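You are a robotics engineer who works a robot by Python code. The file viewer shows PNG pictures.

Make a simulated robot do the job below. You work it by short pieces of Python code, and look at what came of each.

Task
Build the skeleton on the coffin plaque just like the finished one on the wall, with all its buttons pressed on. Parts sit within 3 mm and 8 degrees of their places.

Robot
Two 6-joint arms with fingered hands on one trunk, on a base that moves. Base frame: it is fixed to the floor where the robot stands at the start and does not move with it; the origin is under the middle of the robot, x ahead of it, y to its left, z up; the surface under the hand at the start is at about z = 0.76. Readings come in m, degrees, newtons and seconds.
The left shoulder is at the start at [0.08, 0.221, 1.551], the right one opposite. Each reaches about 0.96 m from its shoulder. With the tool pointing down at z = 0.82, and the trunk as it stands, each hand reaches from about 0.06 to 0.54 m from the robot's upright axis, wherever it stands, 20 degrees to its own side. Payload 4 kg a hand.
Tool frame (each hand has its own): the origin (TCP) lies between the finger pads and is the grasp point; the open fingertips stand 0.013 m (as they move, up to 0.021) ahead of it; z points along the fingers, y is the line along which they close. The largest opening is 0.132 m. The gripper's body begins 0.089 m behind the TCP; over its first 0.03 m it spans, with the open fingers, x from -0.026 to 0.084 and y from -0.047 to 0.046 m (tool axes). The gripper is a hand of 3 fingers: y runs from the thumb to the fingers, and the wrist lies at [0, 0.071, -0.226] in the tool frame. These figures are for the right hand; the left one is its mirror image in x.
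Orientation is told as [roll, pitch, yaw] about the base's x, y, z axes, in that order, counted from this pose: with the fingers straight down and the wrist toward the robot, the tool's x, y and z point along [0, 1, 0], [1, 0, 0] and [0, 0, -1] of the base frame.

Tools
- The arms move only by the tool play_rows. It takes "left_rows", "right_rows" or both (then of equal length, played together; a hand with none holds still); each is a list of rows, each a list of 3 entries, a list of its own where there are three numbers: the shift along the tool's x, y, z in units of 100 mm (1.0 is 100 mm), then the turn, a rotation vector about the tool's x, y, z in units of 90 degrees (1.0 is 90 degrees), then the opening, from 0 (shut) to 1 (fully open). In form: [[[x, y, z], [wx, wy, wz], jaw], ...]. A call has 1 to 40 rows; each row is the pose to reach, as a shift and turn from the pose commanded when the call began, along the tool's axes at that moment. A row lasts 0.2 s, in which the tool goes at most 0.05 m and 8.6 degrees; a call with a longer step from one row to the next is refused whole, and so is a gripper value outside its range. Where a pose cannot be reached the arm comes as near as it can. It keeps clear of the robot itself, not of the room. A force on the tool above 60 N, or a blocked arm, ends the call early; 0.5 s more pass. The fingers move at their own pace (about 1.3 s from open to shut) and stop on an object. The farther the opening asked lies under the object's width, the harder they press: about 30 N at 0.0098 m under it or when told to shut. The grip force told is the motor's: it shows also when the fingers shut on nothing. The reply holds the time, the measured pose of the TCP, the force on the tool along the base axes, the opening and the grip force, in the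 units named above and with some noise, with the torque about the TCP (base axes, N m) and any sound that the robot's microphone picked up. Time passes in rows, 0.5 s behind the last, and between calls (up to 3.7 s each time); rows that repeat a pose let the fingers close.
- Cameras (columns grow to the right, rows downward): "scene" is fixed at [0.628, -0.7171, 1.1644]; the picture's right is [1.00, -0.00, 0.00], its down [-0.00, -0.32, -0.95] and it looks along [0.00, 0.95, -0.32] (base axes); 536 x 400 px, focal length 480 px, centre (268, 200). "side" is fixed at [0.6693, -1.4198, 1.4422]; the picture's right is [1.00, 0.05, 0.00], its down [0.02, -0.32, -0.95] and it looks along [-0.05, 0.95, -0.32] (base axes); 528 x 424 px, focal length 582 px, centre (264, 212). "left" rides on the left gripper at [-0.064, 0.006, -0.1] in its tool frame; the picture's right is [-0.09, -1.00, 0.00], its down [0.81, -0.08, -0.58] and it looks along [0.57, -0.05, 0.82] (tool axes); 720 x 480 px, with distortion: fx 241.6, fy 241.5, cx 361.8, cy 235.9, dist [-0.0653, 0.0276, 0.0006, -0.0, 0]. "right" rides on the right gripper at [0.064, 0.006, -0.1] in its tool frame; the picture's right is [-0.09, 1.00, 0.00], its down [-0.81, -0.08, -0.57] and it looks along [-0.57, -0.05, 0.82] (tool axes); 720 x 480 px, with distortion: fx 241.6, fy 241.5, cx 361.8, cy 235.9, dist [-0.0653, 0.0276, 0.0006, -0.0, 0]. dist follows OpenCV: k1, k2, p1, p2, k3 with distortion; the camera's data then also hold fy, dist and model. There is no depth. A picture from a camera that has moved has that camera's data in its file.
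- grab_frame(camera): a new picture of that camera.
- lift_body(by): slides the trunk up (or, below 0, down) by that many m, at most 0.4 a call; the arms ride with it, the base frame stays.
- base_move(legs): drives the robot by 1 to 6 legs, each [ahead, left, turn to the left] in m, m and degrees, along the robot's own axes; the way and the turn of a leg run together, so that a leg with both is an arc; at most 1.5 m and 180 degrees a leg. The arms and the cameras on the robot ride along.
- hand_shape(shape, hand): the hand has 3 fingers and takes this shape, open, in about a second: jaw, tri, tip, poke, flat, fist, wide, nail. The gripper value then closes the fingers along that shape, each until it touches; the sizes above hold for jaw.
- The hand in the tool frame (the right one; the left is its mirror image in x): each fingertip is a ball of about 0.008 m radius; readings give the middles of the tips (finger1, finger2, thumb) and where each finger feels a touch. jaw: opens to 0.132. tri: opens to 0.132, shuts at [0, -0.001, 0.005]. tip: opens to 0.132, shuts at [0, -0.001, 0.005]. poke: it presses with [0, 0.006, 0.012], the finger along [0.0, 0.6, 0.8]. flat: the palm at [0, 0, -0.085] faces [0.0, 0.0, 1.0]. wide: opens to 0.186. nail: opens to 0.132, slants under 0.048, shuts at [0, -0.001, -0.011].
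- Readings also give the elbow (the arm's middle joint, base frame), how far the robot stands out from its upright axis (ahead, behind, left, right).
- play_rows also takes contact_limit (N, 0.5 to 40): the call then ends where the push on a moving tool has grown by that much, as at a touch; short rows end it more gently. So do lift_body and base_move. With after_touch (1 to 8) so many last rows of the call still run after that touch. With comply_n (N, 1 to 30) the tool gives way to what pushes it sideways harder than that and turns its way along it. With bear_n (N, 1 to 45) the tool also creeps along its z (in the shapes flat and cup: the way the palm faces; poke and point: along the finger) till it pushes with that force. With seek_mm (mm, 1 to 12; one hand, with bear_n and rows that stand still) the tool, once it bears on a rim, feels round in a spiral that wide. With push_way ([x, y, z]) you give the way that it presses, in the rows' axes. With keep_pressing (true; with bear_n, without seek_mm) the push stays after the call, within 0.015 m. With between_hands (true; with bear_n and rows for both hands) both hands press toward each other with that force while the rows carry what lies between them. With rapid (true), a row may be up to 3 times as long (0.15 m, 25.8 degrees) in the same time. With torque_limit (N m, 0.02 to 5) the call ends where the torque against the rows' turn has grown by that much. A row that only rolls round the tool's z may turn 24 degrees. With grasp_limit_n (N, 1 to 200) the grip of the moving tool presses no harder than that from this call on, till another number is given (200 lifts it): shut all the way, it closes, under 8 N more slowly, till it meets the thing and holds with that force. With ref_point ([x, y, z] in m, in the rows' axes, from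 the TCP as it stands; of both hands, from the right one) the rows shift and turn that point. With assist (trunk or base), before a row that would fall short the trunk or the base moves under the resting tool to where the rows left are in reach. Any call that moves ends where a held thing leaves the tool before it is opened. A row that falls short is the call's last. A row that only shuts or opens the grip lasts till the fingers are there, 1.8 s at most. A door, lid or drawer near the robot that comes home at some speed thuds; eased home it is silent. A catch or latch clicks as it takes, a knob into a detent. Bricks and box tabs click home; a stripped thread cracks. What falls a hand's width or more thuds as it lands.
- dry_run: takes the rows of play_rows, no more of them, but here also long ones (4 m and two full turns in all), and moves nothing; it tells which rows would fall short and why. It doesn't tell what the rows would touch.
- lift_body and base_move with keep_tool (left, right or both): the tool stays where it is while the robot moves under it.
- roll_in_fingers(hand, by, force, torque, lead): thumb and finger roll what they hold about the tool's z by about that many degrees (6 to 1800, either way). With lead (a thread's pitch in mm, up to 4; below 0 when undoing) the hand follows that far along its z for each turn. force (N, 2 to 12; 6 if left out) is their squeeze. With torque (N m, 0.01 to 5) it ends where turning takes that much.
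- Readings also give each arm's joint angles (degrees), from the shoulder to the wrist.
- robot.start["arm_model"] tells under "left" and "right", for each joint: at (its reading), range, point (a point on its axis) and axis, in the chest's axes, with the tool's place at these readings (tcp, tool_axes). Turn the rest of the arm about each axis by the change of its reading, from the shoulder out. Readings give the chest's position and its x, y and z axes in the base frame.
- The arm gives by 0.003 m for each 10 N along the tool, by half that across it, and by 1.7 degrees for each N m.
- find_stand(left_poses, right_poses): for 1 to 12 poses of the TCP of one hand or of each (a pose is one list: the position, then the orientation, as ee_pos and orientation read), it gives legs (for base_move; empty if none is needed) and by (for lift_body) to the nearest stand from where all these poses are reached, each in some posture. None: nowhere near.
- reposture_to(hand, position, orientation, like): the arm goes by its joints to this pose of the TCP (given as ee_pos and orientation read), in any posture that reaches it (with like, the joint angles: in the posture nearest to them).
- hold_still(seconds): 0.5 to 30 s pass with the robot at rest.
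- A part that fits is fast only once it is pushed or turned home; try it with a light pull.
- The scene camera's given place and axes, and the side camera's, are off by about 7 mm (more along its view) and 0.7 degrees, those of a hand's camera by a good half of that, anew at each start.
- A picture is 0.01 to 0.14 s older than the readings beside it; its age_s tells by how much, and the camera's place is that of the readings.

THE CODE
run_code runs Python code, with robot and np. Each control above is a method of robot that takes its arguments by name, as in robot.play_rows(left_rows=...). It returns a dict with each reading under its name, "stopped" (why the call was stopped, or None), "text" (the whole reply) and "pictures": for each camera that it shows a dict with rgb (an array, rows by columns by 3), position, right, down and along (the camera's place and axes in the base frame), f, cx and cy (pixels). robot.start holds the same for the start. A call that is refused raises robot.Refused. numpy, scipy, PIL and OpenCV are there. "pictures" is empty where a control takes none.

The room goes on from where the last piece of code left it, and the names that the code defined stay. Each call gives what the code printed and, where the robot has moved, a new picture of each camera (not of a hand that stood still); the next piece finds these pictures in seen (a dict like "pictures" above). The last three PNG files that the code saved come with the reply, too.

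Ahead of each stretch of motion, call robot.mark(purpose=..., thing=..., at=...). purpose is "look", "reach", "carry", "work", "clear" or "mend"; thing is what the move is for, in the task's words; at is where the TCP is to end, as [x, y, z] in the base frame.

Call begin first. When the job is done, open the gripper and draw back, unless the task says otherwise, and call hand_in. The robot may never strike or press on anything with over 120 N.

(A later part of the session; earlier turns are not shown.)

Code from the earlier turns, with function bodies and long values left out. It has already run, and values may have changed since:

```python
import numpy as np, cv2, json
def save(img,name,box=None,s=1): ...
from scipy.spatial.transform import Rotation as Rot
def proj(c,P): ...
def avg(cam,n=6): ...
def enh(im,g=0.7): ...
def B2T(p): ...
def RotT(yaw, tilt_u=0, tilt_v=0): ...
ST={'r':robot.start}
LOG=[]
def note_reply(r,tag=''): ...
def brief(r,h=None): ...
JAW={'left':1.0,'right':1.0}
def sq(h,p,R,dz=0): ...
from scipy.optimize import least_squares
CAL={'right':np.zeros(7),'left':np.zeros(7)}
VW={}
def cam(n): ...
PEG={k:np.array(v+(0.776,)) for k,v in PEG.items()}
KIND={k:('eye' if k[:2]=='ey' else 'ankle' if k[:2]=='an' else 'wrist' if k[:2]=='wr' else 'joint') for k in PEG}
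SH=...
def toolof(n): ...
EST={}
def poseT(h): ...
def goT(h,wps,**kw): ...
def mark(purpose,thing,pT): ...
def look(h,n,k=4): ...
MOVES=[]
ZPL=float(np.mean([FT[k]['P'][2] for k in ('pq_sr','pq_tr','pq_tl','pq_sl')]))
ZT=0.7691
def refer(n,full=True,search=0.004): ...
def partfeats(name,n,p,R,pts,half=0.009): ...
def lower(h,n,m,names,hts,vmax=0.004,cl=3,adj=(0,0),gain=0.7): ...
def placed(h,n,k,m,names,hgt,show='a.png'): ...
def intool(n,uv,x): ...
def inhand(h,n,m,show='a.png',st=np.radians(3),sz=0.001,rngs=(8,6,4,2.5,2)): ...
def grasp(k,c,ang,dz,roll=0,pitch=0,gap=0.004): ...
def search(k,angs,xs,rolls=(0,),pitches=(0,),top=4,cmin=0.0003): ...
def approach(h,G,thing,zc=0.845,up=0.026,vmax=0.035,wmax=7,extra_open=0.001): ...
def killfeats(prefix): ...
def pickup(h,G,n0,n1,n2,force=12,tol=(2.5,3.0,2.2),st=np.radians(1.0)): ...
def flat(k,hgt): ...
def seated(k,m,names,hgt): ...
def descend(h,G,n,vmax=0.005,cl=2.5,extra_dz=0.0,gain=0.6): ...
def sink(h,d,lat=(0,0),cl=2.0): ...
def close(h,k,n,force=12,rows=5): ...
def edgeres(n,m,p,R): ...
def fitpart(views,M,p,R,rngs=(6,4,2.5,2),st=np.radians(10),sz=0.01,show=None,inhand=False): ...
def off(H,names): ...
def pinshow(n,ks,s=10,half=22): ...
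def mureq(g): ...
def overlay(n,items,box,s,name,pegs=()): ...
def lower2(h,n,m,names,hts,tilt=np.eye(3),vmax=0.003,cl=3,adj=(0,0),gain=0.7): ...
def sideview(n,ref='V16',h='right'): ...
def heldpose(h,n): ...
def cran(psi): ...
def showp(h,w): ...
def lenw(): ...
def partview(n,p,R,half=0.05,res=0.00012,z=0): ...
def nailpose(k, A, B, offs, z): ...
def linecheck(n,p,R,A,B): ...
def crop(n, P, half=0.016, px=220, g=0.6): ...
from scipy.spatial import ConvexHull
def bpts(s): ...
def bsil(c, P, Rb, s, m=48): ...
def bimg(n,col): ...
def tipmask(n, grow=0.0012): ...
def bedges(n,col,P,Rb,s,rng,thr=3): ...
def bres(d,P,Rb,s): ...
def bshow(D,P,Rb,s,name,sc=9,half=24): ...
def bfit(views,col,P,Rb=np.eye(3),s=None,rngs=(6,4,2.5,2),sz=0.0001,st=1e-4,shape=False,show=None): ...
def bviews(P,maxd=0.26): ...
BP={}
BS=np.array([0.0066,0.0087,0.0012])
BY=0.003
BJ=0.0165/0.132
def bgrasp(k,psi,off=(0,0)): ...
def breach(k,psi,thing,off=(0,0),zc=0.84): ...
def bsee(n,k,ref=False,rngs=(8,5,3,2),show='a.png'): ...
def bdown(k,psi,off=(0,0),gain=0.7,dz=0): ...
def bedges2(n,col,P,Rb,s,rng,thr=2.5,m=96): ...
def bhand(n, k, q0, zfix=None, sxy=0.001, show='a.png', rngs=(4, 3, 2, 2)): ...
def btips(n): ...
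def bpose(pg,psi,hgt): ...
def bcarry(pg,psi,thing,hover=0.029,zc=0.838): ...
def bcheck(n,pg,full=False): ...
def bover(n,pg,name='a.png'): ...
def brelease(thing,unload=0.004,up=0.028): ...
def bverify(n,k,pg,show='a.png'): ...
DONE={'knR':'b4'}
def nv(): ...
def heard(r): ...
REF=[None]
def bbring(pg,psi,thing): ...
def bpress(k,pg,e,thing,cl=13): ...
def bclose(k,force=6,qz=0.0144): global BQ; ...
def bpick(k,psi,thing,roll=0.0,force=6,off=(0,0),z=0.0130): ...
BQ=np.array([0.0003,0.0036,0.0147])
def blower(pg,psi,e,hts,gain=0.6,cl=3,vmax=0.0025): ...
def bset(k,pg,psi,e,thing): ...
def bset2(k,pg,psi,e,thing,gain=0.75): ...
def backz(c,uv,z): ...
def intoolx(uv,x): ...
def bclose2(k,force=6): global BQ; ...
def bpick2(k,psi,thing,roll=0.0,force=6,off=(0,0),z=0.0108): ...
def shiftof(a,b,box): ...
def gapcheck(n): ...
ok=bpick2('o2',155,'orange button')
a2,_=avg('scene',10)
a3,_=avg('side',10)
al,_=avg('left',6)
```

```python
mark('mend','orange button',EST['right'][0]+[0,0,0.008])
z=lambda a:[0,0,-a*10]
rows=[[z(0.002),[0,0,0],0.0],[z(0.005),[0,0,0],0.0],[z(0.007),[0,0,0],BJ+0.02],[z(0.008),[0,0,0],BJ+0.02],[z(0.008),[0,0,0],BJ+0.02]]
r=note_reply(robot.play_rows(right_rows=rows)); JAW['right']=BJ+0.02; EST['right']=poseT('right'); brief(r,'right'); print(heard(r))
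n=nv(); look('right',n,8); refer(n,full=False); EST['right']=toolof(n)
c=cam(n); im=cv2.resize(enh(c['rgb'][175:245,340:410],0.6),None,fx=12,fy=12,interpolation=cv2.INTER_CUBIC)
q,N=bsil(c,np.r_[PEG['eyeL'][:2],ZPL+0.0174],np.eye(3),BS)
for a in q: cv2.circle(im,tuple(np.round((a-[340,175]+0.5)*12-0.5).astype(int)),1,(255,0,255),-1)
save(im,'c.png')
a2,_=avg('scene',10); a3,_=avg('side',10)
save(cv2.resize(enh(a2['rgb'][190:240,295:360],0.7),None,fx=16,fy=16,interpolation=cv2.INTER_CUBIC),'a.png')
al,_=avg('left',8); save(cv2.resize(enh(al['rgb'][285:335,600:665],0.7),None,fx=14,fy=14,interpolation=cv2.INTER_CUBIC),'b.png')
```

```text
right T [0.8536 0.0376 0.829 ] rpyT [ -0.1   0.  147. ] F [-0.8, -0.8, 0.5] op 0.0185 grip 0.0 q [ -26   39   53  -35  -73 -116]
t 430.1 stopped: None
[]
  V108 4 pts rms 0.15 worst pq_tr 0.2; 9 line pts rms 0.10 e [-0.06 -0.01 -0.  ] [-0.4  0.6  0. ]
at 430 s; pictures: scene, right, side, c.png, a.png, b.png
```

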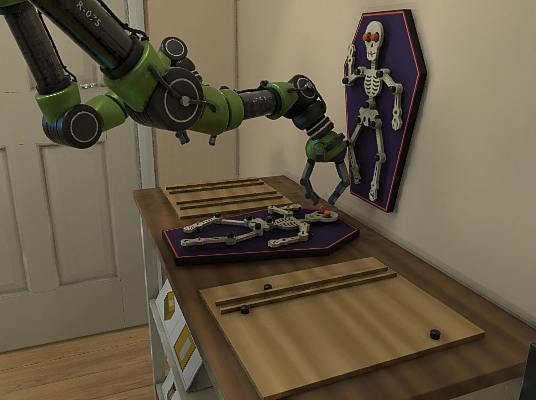

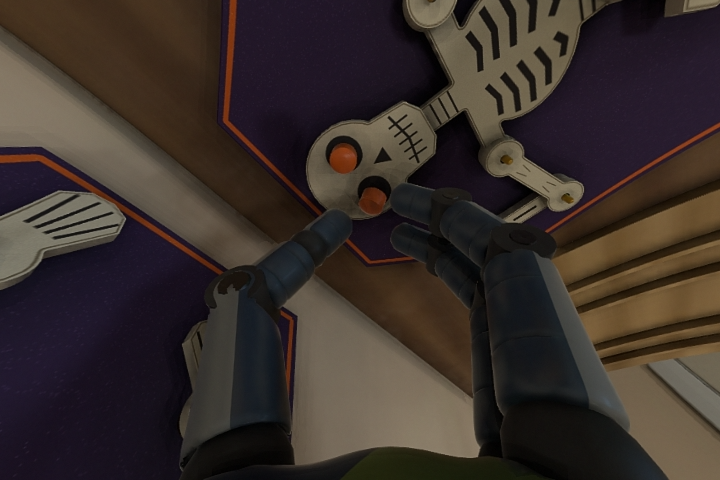

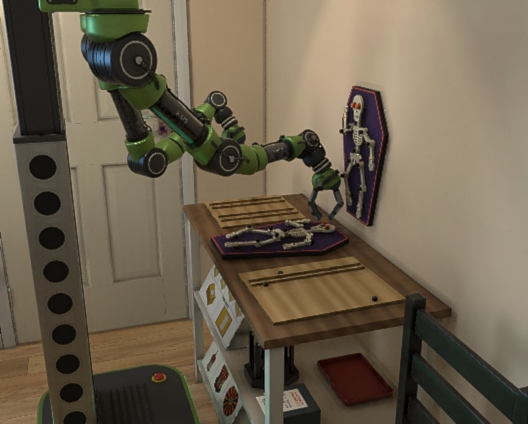

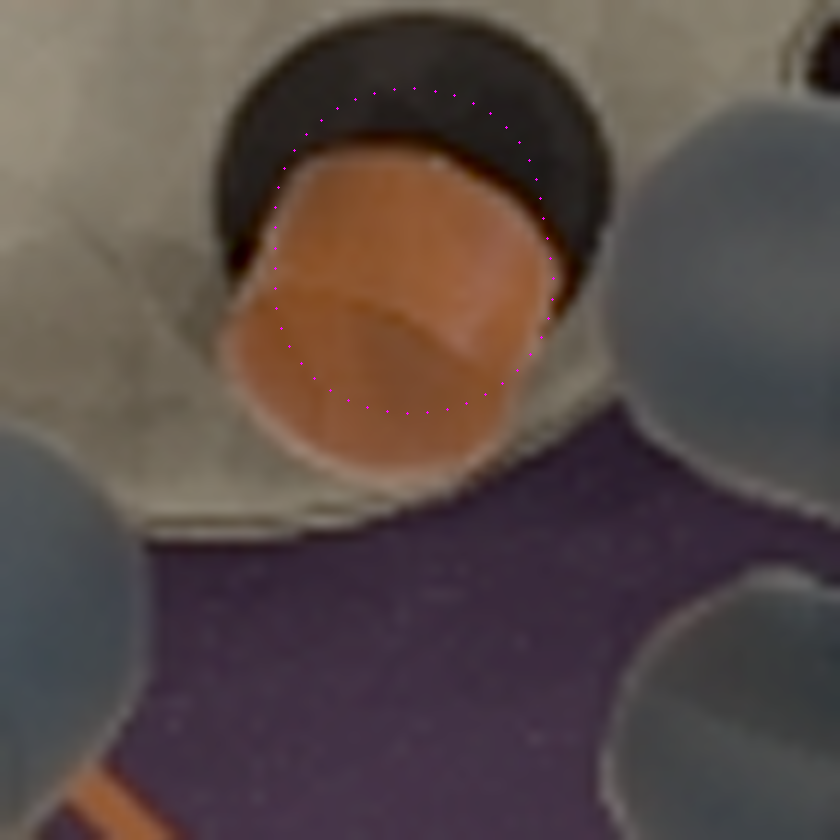

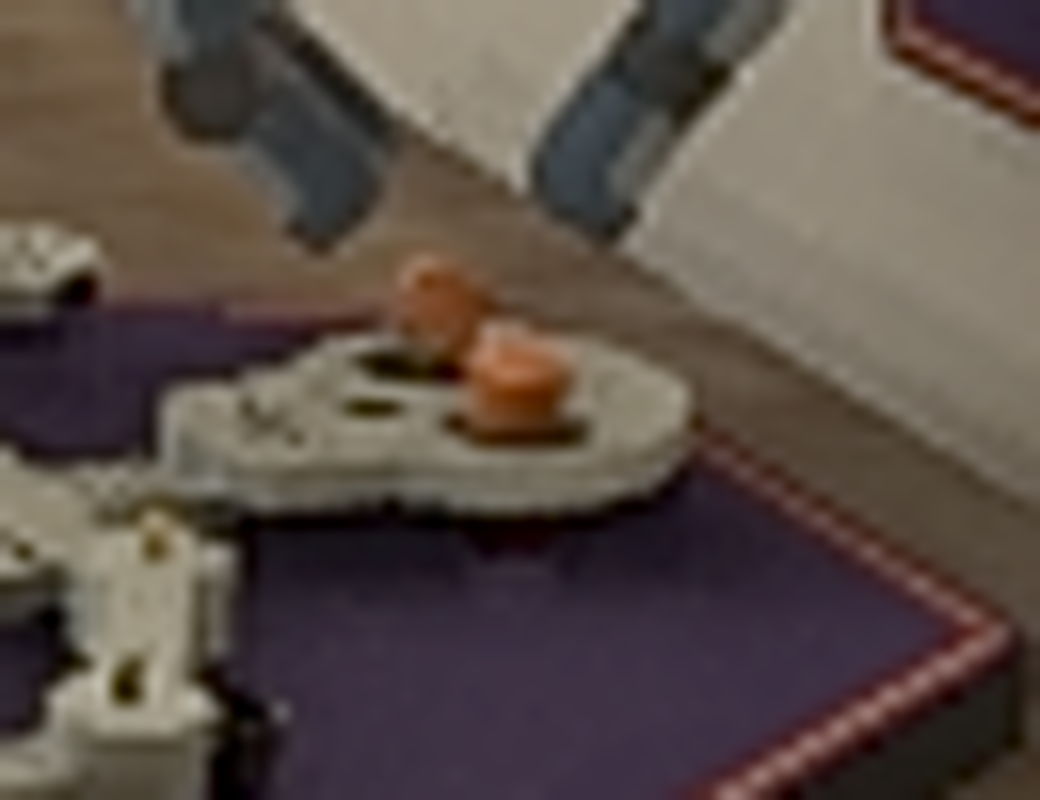

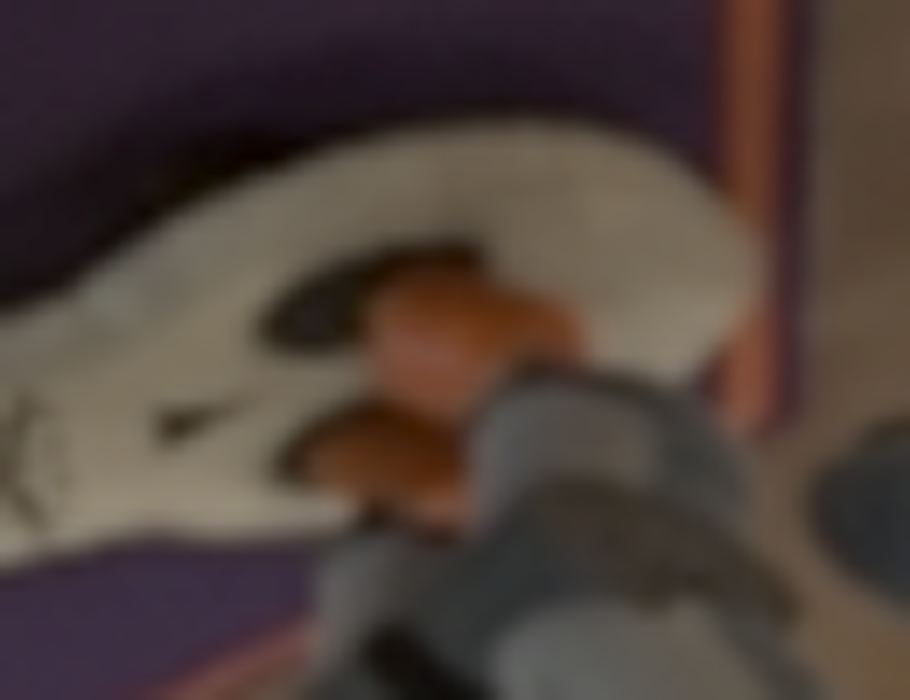

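```python
n='V108'; c=cam(n); Y=c['rgb'].astype(np.float32).mean(-1)
im=cv2.resize(np.clip((c['rgb'][182:220,354:392].astype(float)-15)*2.2,0,255).astype(np.uint8),None,fx=24,fy=24,interpolation=cv2.INTER_CUBIC)
for x in range(0,38,5): im[::6,x*24+12]=(0,255,255); cv2.putText(im,str(354+x),(x*24+14,14),0,0.45,(0,255,255),1); im[x*24+12,::6]=(0,255,255); cv2.putText(im,str(182+x),(2,x*24+10),0,0.45,(0,255,255),1)
save(im,'a.png')
im=cv2.resize(np.clip((c['rgb'][138:176,324:362].astype(float)-15)*2.2,0,255).astype(np.uint8),None,fx=24,fy=24,interpolation=cv2.INTER_CUBIC)
q,N=bsil(c,np.r_[PEG['eyeR'][:2],ZPL+0.0174],np.eye(3),BS)
for a in q: cv2.circle(im,tuple(np.round((a-[324,138]+0.5)*24-0.5).astype(int)),2,(255,0,255),-1)
save(im,'b.png')
print(SH, KIND)
```

```text
{'joint': array([0.00655138, 0.0048608 , 0.00320621, 0.01003604, 0.00179295, 0.02380186]), 'wrist': array([0.00647487, 0.00483621, 0.00331662, 0.01244365, 0.001     , 0.01      ]), 'eye': array([0.00617911, 0.01168935, 0.001     , 0.01168935, 0.00213996, 0.02353428]), 'ankle': array([0.0062, 0.0117, 0.001 , 0.0117, 0.0021, 0.0235])} {'eyeL': 'eye', 'eyeR': 'eye', 'shL': 'joint', 'shR': 'joint', 'elL': 'joint', 'wrL': 'wrist', 'elR': 'joint', 'wrR': 'wrist', 'waist': 'joint', 'hipL': 'joint', 'hipR': 'joint', 'knL': 'joint', 'knR': 'joint', 'anL': 'ankle', 'anR': 'ankle'}
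at 430 s; pictures: a.png, b.png
```

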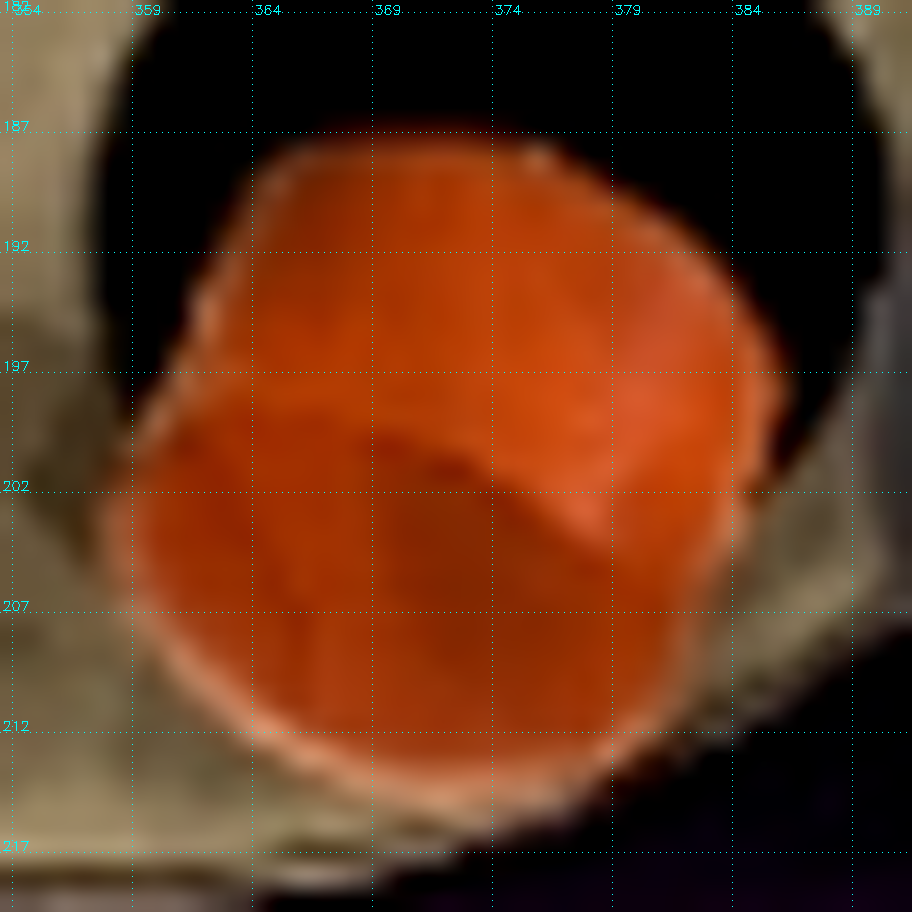

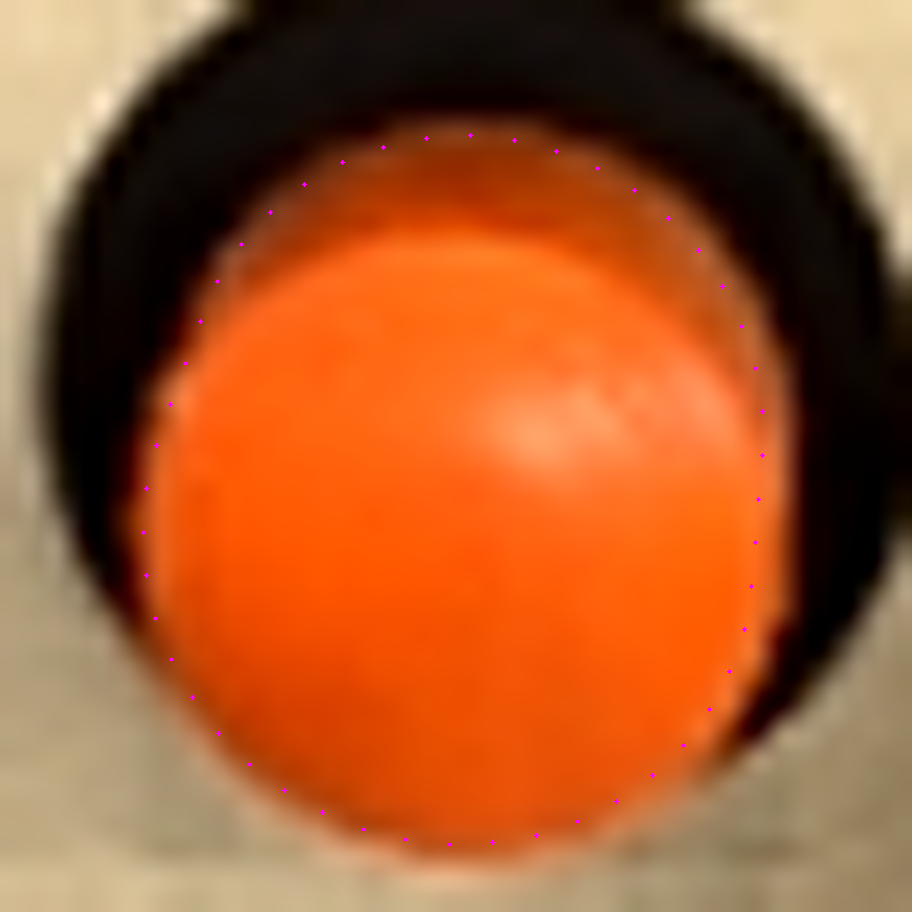

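```python
SIL=np.array([(262,170),(228,240),(190,320),(160,390),(118,460),(102,520),(122,595),(172,668),(250,738),(350,786),(450,806),(550,795),(630,760),(686,690),(704,620),(738,540),(772,450),(782,390),(755,310),(700,240),(620,180),(540,145),(450,135),(370,133),(300,143)],float); SIL=(SIL-12)/24+[354,182]
RIM=np.array([(230,405),(300,412),(380,432),(450,455),(520,495),(580,540)],float); RIM=(RIM-12)/24+[354,182]
def polyd(u,P):
    # signed distance of points u to the closed convex outline P
    h=P[ConvexHull(P).vertices]; a=h; b=np.roll(h,-1,0); t=(b-a)/np.linalg.norm(b-a,axis=1,keepdims=True); N=np.c_[t[:,1],-t[:,0]]
    return np.max(((u[:,None]-a[None])*N[None]).sum(-1),1)
th=np.linspace(0,2*np.pi,120,endpoint=False); ring=lambda r_,z:np.c_[r_*np.cos(th),r_*np.sin(th),np.full(120,z)]
PE=np.r_[PEG['eyeL'][:2],ZPL]
def posex(x): return PE+x[:3]*1e-3,Rot.from_rotvec([x[3],x[4],0]).as_matrix()
def rf(x,w):
    P,Rb=posex(x); s=np.array([0.00675,x[5]*1e-3,x[6]*1e-3])
    low=(P+ring(s[0],0)@Rb.T)[:,2].min()-ZPL
    return np.r_[polyd(SIL,proj(c,P+bpts(s)@Rb.T))/0.3,polyd(RIM,proj(c,P+ring(s[0],s[1])@Rb.T))/0.3,(low-0.0176)*w,(x[5]-8.7)/0.7,(x[6]-1.2)/0.7]
for w in (1/0.0003,1/0.004):
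    f=least_squares(rf,[0,0,21,-0.3,0.4,8.7,1.2],args=(w,)); P,Rb=posex(f.x); ax=Rb[:,2]
    print(np.round(f.x,2),'rms %.2f'%(0.3*np.sqrt(np.mean(f.fun**2))),'tilt %.1f toward %.0f'%(np.degrees(np.arccos(ax[2])),np.degrees(np.arctan2(ax[1],ax[0]))),'pin tip in button frame',np.round(Rb.T@(PE+[0,0,0.0236]-P)*1e3,1), 'low',((P+ring(0.00675,0)@Rb.T)[:,2].min()-ZPL)*1e3)
    if w>1000: CK=(P,Rb,np.array([0.00675,f.x[5]*1e-3,f.x[6]*1e-3]))
im=cv2.resize(np.clip((c['rgb'][182:220,354:392].astype(float)-15)*2.2,0,255).astype(np.uint8),None,fx=20,fy=20,interpolation=cv2.INTER_CUBIC)
P,Rb,s=CK
for W_,col in ((ring(s[0],0),(0,255,0)),(ring(s[0],s[1]),(255,0,255)),(ring(0.0025,0),(0,255,255))):
    for a in proj(c,P+W_@Rb.T): cv2.circle(im,tuple(np.round((a-[354,182]+0.5)*20-0.5).astype(int)),1,col,-1)
for a in proj(c,PE+np.vstack([ring(0.002,0.0176),ring(0.002,0.0236)])): cv2.circle(im,tuple(np.round((a-[354,182]+0.5)*20-0.5).astype(int)),1,(255,255,0),-1)
save(im,'a.png')
print([k for k in VW if not k.startswith('V')], list(CAL))
```

```text
[-0.53  0.27 21.66 -0.06  0.53  9.54  1.2 ] rms 0.41 tilt 30.4 toward 7 pin tip in button frame [-0.5 -0.4  1.9] low 18.24142573656795
[-1.95 -2.2  27.71 -0.09  0.55  8.67  1.2 ] rms 0.20 tilt 32.0 toward 10 pin tip in button frame [ 3.7  2.5 -2.3] low 24.141024451210246
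['R0', 'R1', 'W1', 'W4', 'L0', 'L1', 'L4', 'L5', 'M1', 'M2', 'M3', 'M4', 'M5', 'M6', 'M7', 'M8', 'M9', 'M10', 'M11', 'M12', 'M13', 'M14', 'M15', 'M16', 'M17', 'M18', 'M19', 'M20', 'M21', 'M22', 'M23', 'M24', 'M25', 'M26', 'M27', 'M28', 'M29', 'M30', 'M31', 'M32', 'M33', 'M34', 'M35', 'M36', 'M37', 'M38', 'M39', 'M40', 'M41', 'M42', 'M43', 'M44', 'M45', 'M46', 'M47', 'M48', 'M49', 'M50', 'M51', 'M52', 'M53', 'M54', 'M55', 'M56', 'M57'] ['right', 'left']
at 430 s; pictures: a.png
```

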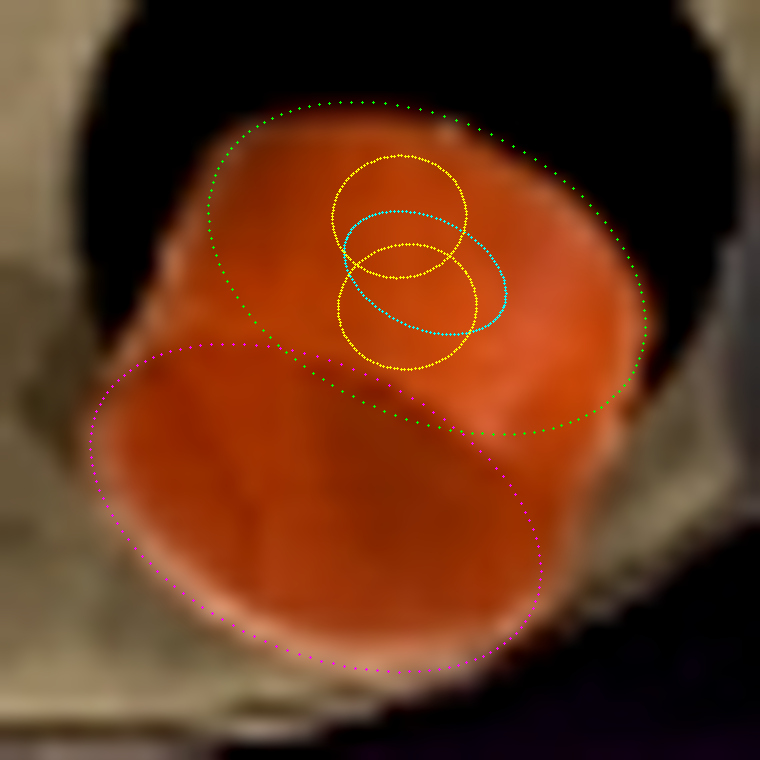

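```python
def tipT(n,i): tp,tR=toolof(n); return tp+tR@VW[n]['tips'][i]
TQ=np.array([0,-0.0182,0.0037]); print(VW['V108']['tips'])
dd_=np.array([np.cos(np.radians(8)),np.sin(np.radians(8)),0]); Rt=EST['right'][1]
tw=lambda x,z:PE+dd_*x*1e-3+[0,0,z*1e-3]-Rt@TQ
mark('mend','orange button',tw(0,36))
r=goT('right',[(tw(9,45.5),Rt,None),(tw(5.5,42.5),Rt,None)],vmax=0.005,contact_limit=2.5,hold=2); print(heard(r),r.get('right_touch'))
n=nv(); look('right',n,6); refer(n,full=False); EST['right']=toolof(n); print('thumb centre minus pin',np.round((tipT(n,2)-PE)*1e3,1),np.round((EST['right'][0]+EST['right'][1]@TQ-PE)*1e3,1))
a2,_=avg('scene',8); save(cv2.resize(enh(a2['rgb'][190:240,295:360],0.7),None,fx=12,fy=12,interpolation=cv2.INTER_CUBIC),'a.png')
save(cv2.resize(enh(cam(n)['rgb'][170:260,300:410],0.6),None,fx=8,fy=8,interpolation=cv2.INTER_CUBIC),'b.png')
```

```text
[[ 0.0118  0.0169  0.0054]
 [-0.0126  0.0171  0.0046]
 [ 0.0002 -0.0189  0.0044]]
right rows 8 unreached 0 margin 41.7 max joint step 1 end q [ -27   38   54  -36  -73 -115]
right T [0.8419 0.0465 0.825 ] rpyT [ -0.1   0.  147. ] F [0.8, 0.8, 0.1] op 0.0185 grip 0.0 q [ -27   38   55  -36  -74 -116]
t 431.9 stopped: None
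[] None
  V109 3 pts rms 0.18 worst w_f2 0.3; 11 line pts rms 0.10 e [-0.01  0.02  0.02] [0.3 0.2 0.5]
thumb centre minus pin [ 7.3 -0.3 42.4] [ 6.8  0.3 43.1]
at 432 s; pictures: scene, right, side, a.png, b.png
```

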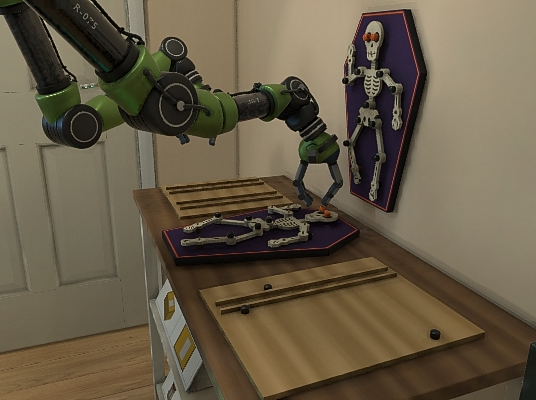

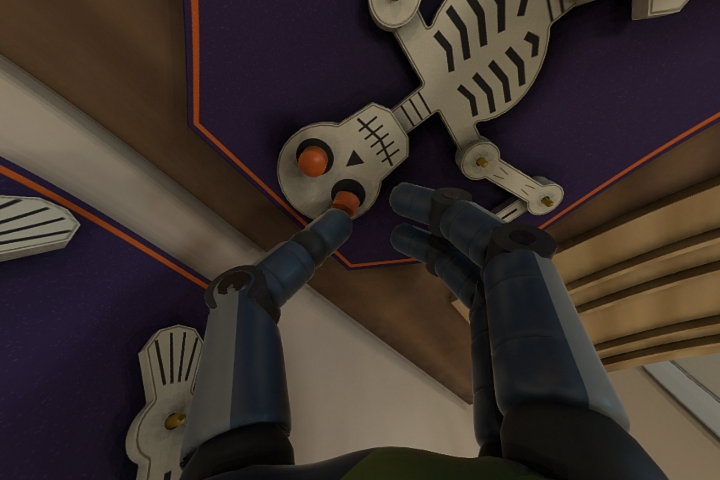

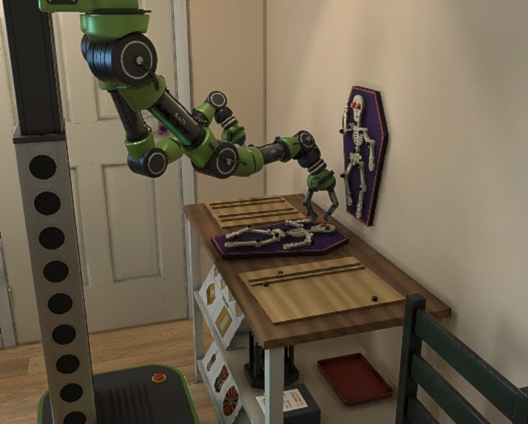

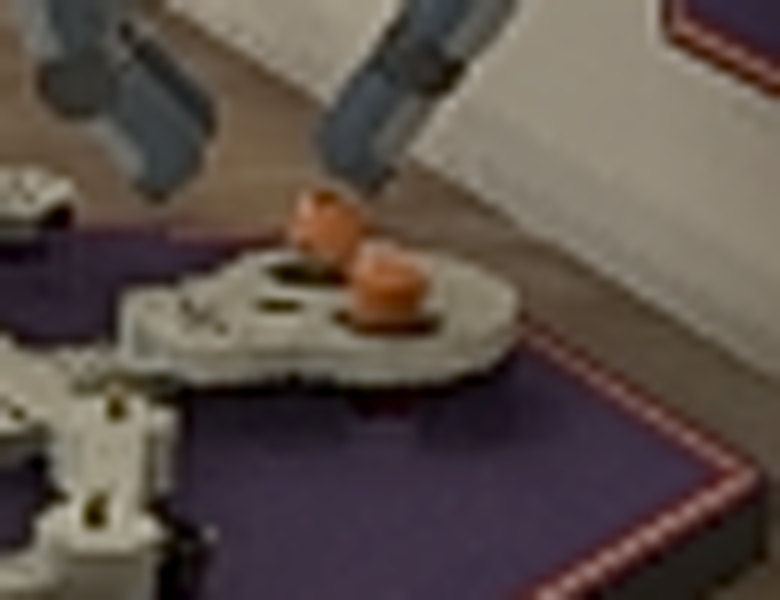

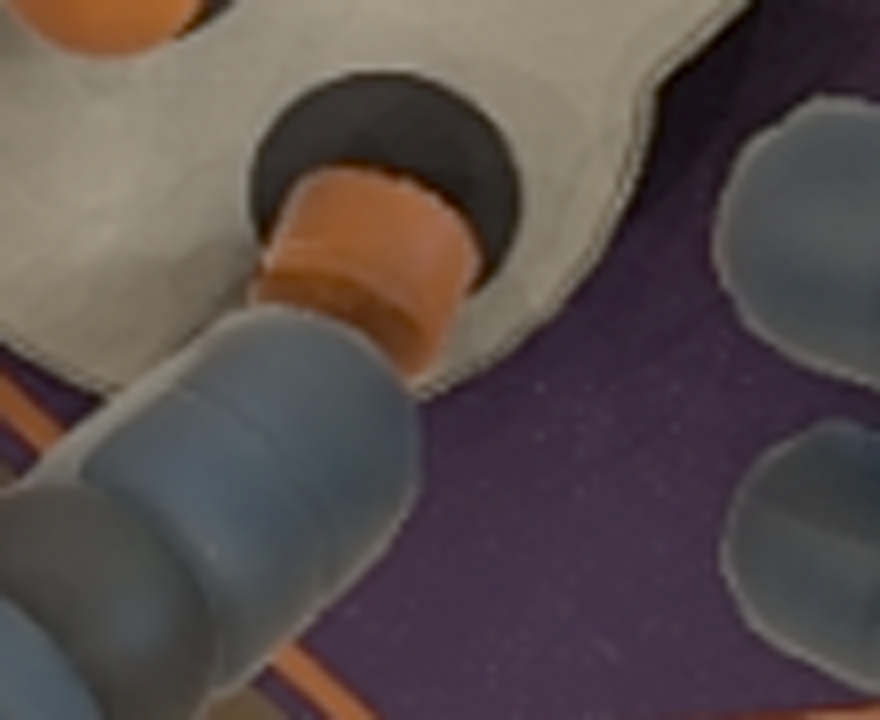

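```python
Rt=EST['right'][1]; TQ=np.array([0,-0.0185,0.004])
r=goT('right',[(tw(3.8,40.0),Rt,None),(tw(-1.0,37.0),Rt,None)],vmax=0.0013,contact_limit=3,hold=2); print(heard(r),r.get('right_touch'),r.get('right_mean force'))
n=nv(); look('right',n,6); refer(n,full=False); EST['right']=toolof(n); print('thumb centre minus pin',np.round((tipT(n,2)-PE)*1e3,1),np.round((EST['right'][0]+EST['right'][1]@TQ-PE)*1e3,1))
def showeye(n):
    a2,_=avg('scene',8); save(cv2.resize(enh(a2['rgb'][190:240,295:360],0.7),None,fx=12,fy=12,interpolation=cv2.INTER_CUBIC),'a.png')
    c=cam(n); im=cv2.resize(enh(c['rgb'][170:260,300:410],0.6),None,fx=8,fy=8,interpolation=cv2.INTER_CUBIC)
    q,N=bsil(c,PE+[0,0,0.0174],np.eye(3),BS)
    for a in q: cv2.circle(im,tuple(np.round((a-[300,170]+0.5)*8-0.5).astype(int)),1,(255,0,255),-1)
    save(im,'b.png')
showeye(n)
```

```text
right rows 12 unreached 0 margin 41.4 max joint step 2 end q [ -27   37   55  -36  -74 -115]
right T [0.8362 0.046  0.8222] rpyT [  0.    0.3 146.9] F [1.8, -0.2, 2.6] op 0.0186 grip 0.1 q [ -27   37   57  -36  -74 -116]
t 434.4 stopped: stopped in row 10 (right hand): the force on the tool changed by as much as was asked; the commanded pose now lies on the row's line, as far along as the tool got
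['heard: snap'] [None, None, [0.0018, -0.0199, 0.0151]] None
  V110 4 pts rms 0.74 worst ribp1 1.5; 11 line pts rms 0.08 e [-0.01  0.04  0.04] [ 0.  -0.2  0.9]
thumb centre minus pin [ 1.6 -0.8 38.9] [ 1.4 -0.4 39.3]
at 434 s; pictures: scene, right, side, a.png, b.png
```

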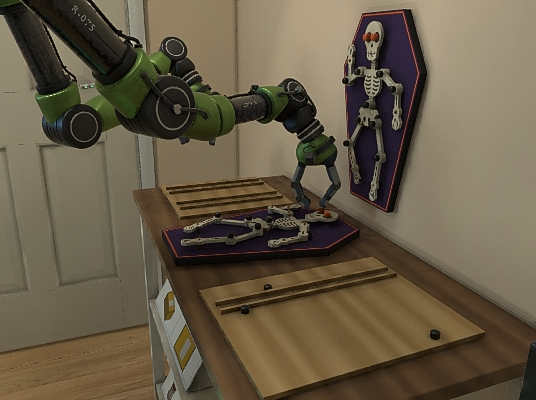

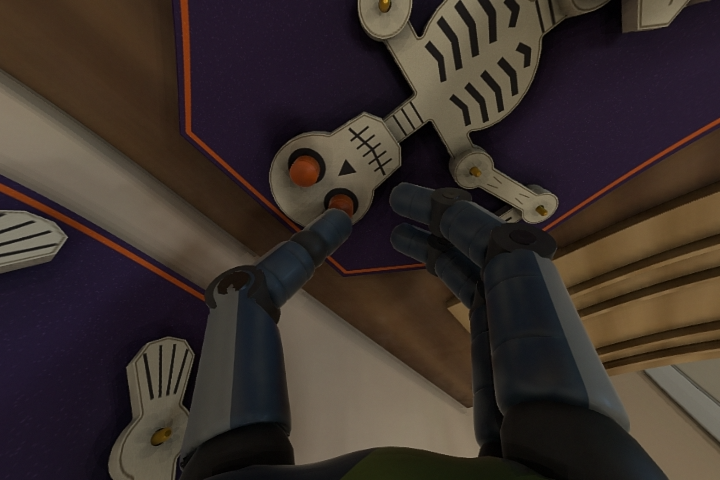

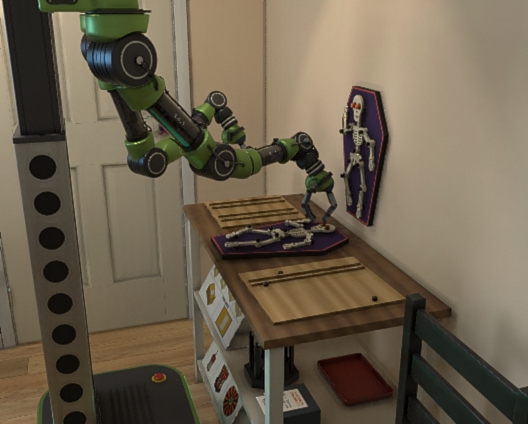

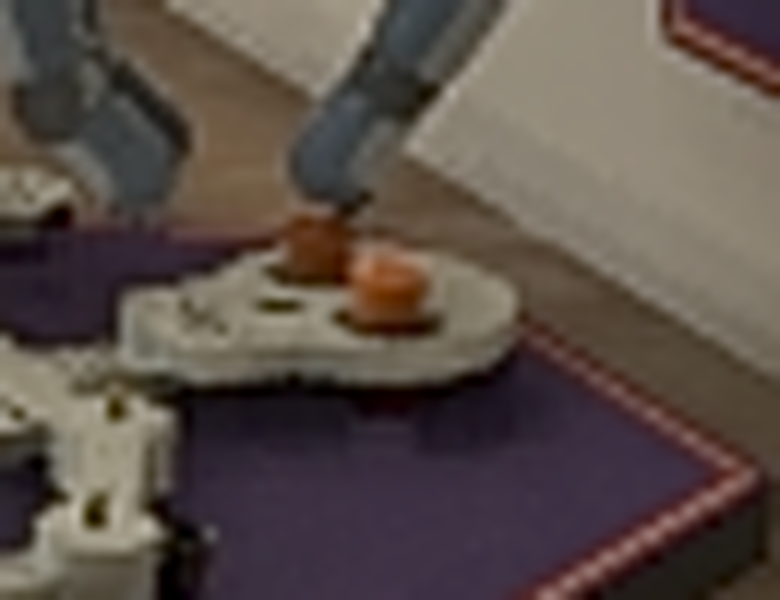

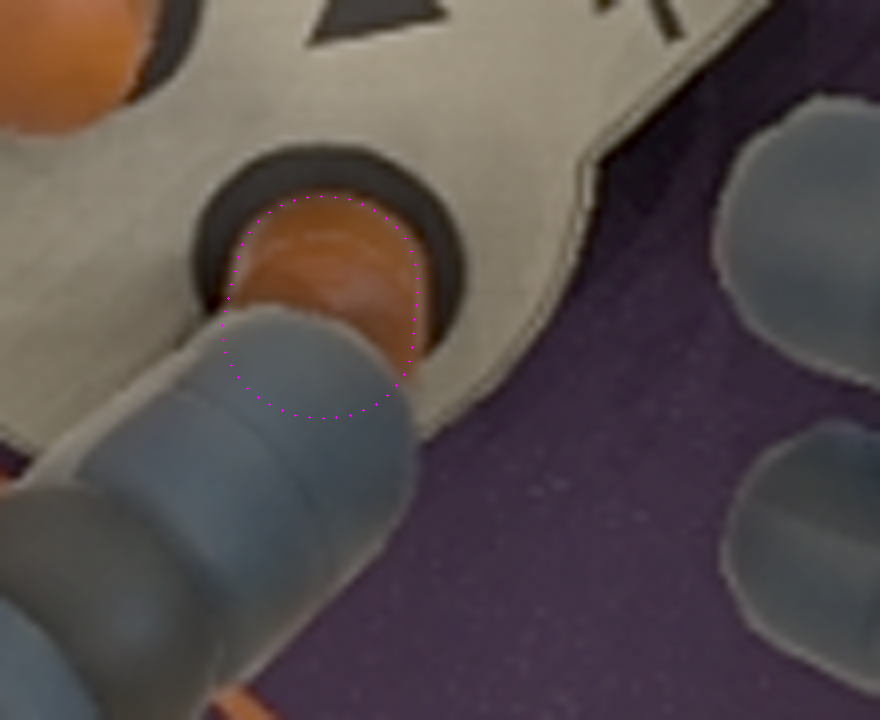

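```python
DONE['eyeL']='o2'; del BP['o2']
mark('clear','orange button',EST['right'][0]+[0,0,0.02])
print([(l['tag'],np.round(np.array(l['tips'])*1e3,1).tolist()) for l in LOG if np.array(l['tips'])[:,2].min()<0.0][:10])
print(set(m['r'].get('right_shape') for m in MOVES),set(m['r'].get('left_shape') for m in MOVES))
A_=np.array([np.array(l['tips']).ravel()*1e3 for l in LOG]); 
for lo,hi in ((4,7),(7,11),(11,15),(15,20),(20,30),(30,45),(45,80)):
    s=A_[(A_[:,1]>=lo)&(A_[:,1]<hi)]; print(lo,hi,len(s),np.round(s.mean(0),1) if len(s) else '')
print({k:(v if k!='pictures' else '') for k,v in robot.start.items() if k not in('arm_model','text','pictures')})
```

```text
[('V5', [[11.8, 27.3, -9.9], [-12.5, 34.8, -5.6], [-0.3, -36.0, -7.3]]), ('M9', [[-11.8, 20.7, -10.7], [12.2, 18.9, -11.3], [0.3, -21.1, -12.5]])]
{'jaw'} {'jaw', 'nail'}
4 7 5 [ -6.9   6.2   4.5   7.5  13.8   5.    0.4 -12.    2.9]
7 11 37 [  5.6   9.    4.9  -5.4   9.3   4.9  -0.2 -10.6   3.3]
11 15 8 [-12.1  13.    4.9  11.8  13.1   4.9   0.2 -13.4   2.6]
15 20 46 [  4.   17.3   5.2  -4.4  18.3   5.1   0.1 -19.5   3.7]
20 30 22 [ -3.1  23.2   3.8   3.   24.2   3.8   0.2 -25.6   2.7]
30 45 33 [ 12.1  39.2   4.8 -12.1  39.4   4.7   0.1 -40.5   3.7]
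45 80 18 [  5.4  68.5   5.2  -5.5  68.    5.3  -0.3 -69.3   4. ]
{'stopped': None, 't': 0.0, 'left_ee_pos': [0.37, 0.6868, 0.965], 'left_orientation': [-0.2, 0.1, -0.1], 'left_contact_force': [-0.6, 0.8, 0.6], 'left_ft_torque': [-0.01, 0.0, 0.02], 'left_opening': 0.1319, 'left_grasp_force': 0.0, 'left_shape': 'jaw', 'left_fingertips': [[-0.0123, 0.074, 0.0055], [0.0119, 0.0739, 0.0054], [-0.0001, -0.0756, 0.0035]], 'left_joint angles': [52.5, 35.7, 0.0, 48.2, -32.3, -107.8, -55.9], 'left_elbow': [0.2299, 0.4214, 1.2665], 'right_ee_pos': [0.6194, -0.1337, 0.9655], 'right_orientation': [0.0, 0.1, -0.1], 'right_contact_force': [-1.3, 0.2, 0.2], 'right_ft_torque': [0.02, -0.04, -0.03], 'right_opening': 0.1319, 'right_grasp_force': 0.1, 'right_shape': 'jaw', 'right_fingertips': [[0.0122, 0.0738, 0.0049], [-0.0121, 0.0741, 0.0048], [-0.0002, -0.0746, 0.0038]], 'right_joint angles': [-8.0, 44.8, 0.0, 31.6, 5.7, -115.8, 8.7], 'right_elbow': [0.3668, -0.1785, 1.3105], 'trunk travel left (down, up)': [-0.804, 0.036], 'robot x, y, heading': [-0.0036, -0.0019, -0.2], 'stands out': [0.751, 0.29, 0.741, 0.299], 'chest position': [0.0037, 0.0027, 1.5504], 'chest axes': [[1.0, 0.0, -0.003], [0.0, 1.0, -0.0015], [0.003, 0.0015, 1.0]]}
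at 434 s; pictures: none, as the robot has not moved
```

```python
ims_=[]
for l in LOG:
    if np.array(l['tips'])[:,2].min()<0.0:
        print(l['tag'],l['h'],l['t'],l['op'],np.round(B2T(l['p']),4)); ims_.append(enh(l['cam']['rgb'][120:400,140:600],0.6))
save(cv2.resize(np.vstack(ims_),None,fx=2,fy=2,interpolation=cv2.INTER_CUBIC),'a.png')
for m in MOVES:
    r_=m['r']
    if 'nail' in (r_.get('left_shape'),r_.get('right_shape')):
        print(r_['t'],m['h'],np.round(B2T(np.array(r_[m['h']+'_ee_pos'])),4),r_[m['h']+'_contact_force'],r_[m['h']+'_opening'],r_[m['h']+'_fingertips'],r_.get(m['h']+'_touch'),(r_['stopped'] or '')[:60])
print([(l['tag'],l['h'],l['t']) for l in LOG[:24]])
```

```text
V5 right 25.2 0.0502 [ 0.7865 -0.2327  0.7792]
M9 left 81.5 0.0234 [0.7707 0.2168 0.8024]
82.5 left [0.7711 0.217  0.8138] [0.4, -1.3, 0.1] 0.0234 [[-0.0118, 0.0207, -0.0107], [0.0122, 0.0189, -0.0113], [0.0003, -0.0211, -0.0125]] None 
[('wall1', 'right', 7.2), ('tray1', 'left', 7.2), ('wall2', 'right', 10.2), ('tray2', 'left', 10.2), ('wall3', 'right', 11.1), ('tray3', 'left', 11.1), ('wall4', 'right', 13.2), ('tray4', 'left', 13.2), ('over plaque', 'right', 16.9), ('tray5', 'left', 16.9), ('over rib', 'right', 19.6), ('V3', 'right', 22.2), ('V4', 'right', 24.0), ('V5', 'right', 25.2), ('V6', 'right', 28.6), ('V7', 'right', 32.9), ('V8', 'right', 36.3), ('V9', 'right', 38.0), ('V10', 'right', 39.7), ('V11', 'right', 43.5), ('V12', 'right', 45.5), ('V13', 'right', 47.0), ('V14', 'right', 49.7), ('M1', 'left', 57.4)]
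at 434 s; pictures: a.png
```

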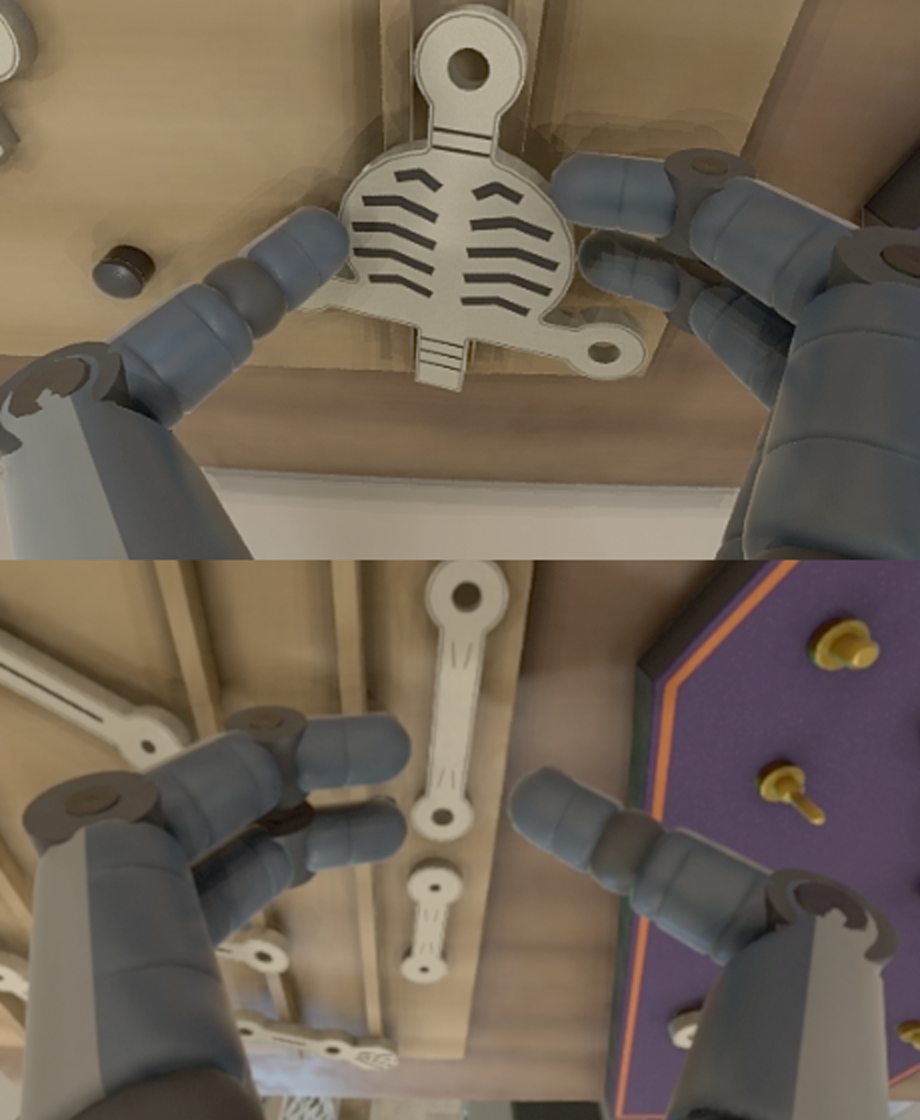

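```python
killfeats('ribp1')
def bclose3(k,force=5,pre=3.0):
    global BQ
    F=max(0,ST['r']['right_contact_force'][2]); dn_=float(np.clip(0.0003*(pre-F),0,0.0009))
    r=note_reply(robot.play_rows(right_rows=[[[0,0,dn_*10],[0,0,0],BJ]]+[[[0,0,dn_*10],[0,0,0],0.0]]*5,grasp_limit_n=force)); JAW['right']=0.0; brief(r,'right'); print(r.get('right_mean force'),r.get('right_touch'),r['right_fingertips'])
    n=nv(); look('right',n); VW[n]['out']=True; EST['right']=toolof(n)
    c=btips(n); q=bhand(n,k,np.r_[c,0.0138],show='c.png'); print('tips say',np.round(c*1e3,1)); BQ=np.r_[0.5*(q[:2]+c),q[2]]; REF[0]=n; gapcheck(n)
def bdown2(k,psi,off=(0,0),roll=0.0,z=0.0105):
    t,Rt=bgrasp(k,psi,off); Rt=Rt@Rot.from_euler('x',roll,degrees=True).as_matrix(); e=t-EST['right'][0]; t=t-0.35*np.r_[e[:2],0]; t[2]=ZT+z
    r=goT('right',[(t+[0,0,0.009],Rt,None),(t,Rt,None)],vmax=0.004,wmax=2,contact_limit=2.5,hold=1); print(heard(r),'touch' ,r.get('right_touch'))
    n=nv(); q=bsee(n,k,rngs=(5,3,2),show='b.png')
    return bool(r['stopped']) and abs(q[0]-off[0])<0.002 and abs(q[1]-BY-off[1])<0.0028 and q[2]<0.016
print(sq('right',np.r_[BP['b2'][:2],ZT+0.014],RotT(147)))
# leave the eye straight up, then across
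k='b2'; psi=147; off=(0,-0.0012); t,Rt=bgrasp(k,psi,off); p0,R0_=EST['right']; d=t-p0; d[2]=0; d/=np.linalg.norm(d)
mark('reach','black button',t)
r=goT('right',[(p0+[-0.001,0,0.010],R0_,None),(np.r_[(p0+0.02*d)[:2],0.842],R0_,None),(np.r_[(t-0.03*d)[:2],0.835],Rt,BJ),(t+[0,0,0.020],Rt,BJ)],vmax=0.04,wmax=7,hold=2)
n=nv(); q=bsee(n,k,ref=False,show='b.png')
im=cam(n)['rgb']; save(cv2.resize(enh(im[110:290,260:480],0.6),None,fx=4,fy=4,interpolation=cv2.INTER_CUBIC),'a.png')
a2,_=avg('scene',8); save(cv2.resize(enh(a2['rgb'][190:240,295:360],0.7),None,fx=12,fy=12,interpolation=cv2.INTER_CUBIC),'c.png')
```

```text
[22, 23, 73, -8, -57, -167] m5
right rows 17 unreached 0 margin 4.5 max joint step 6 end q [  22   23   76   -8  -60 -167]
right T [ 0.7866 -0.4254  0.8013] rpyT [  0.   -0.2 147.1] F [-1.1, 0.3, 0.3] op 0.0153 grip 0.1 q [  22   22   77   -8  -60 -168]
t 438.5 stopped: None
b2 moved [ 0.6  0.5 -0. ] {'n': [44], 'med': 0.13, 'sd': [0.09, 0.09, 0.1]} in tool [-0.2 -0.6 32.4]
at 438 s; pictures: scene, right, side, b.png, a.png, c.png
```

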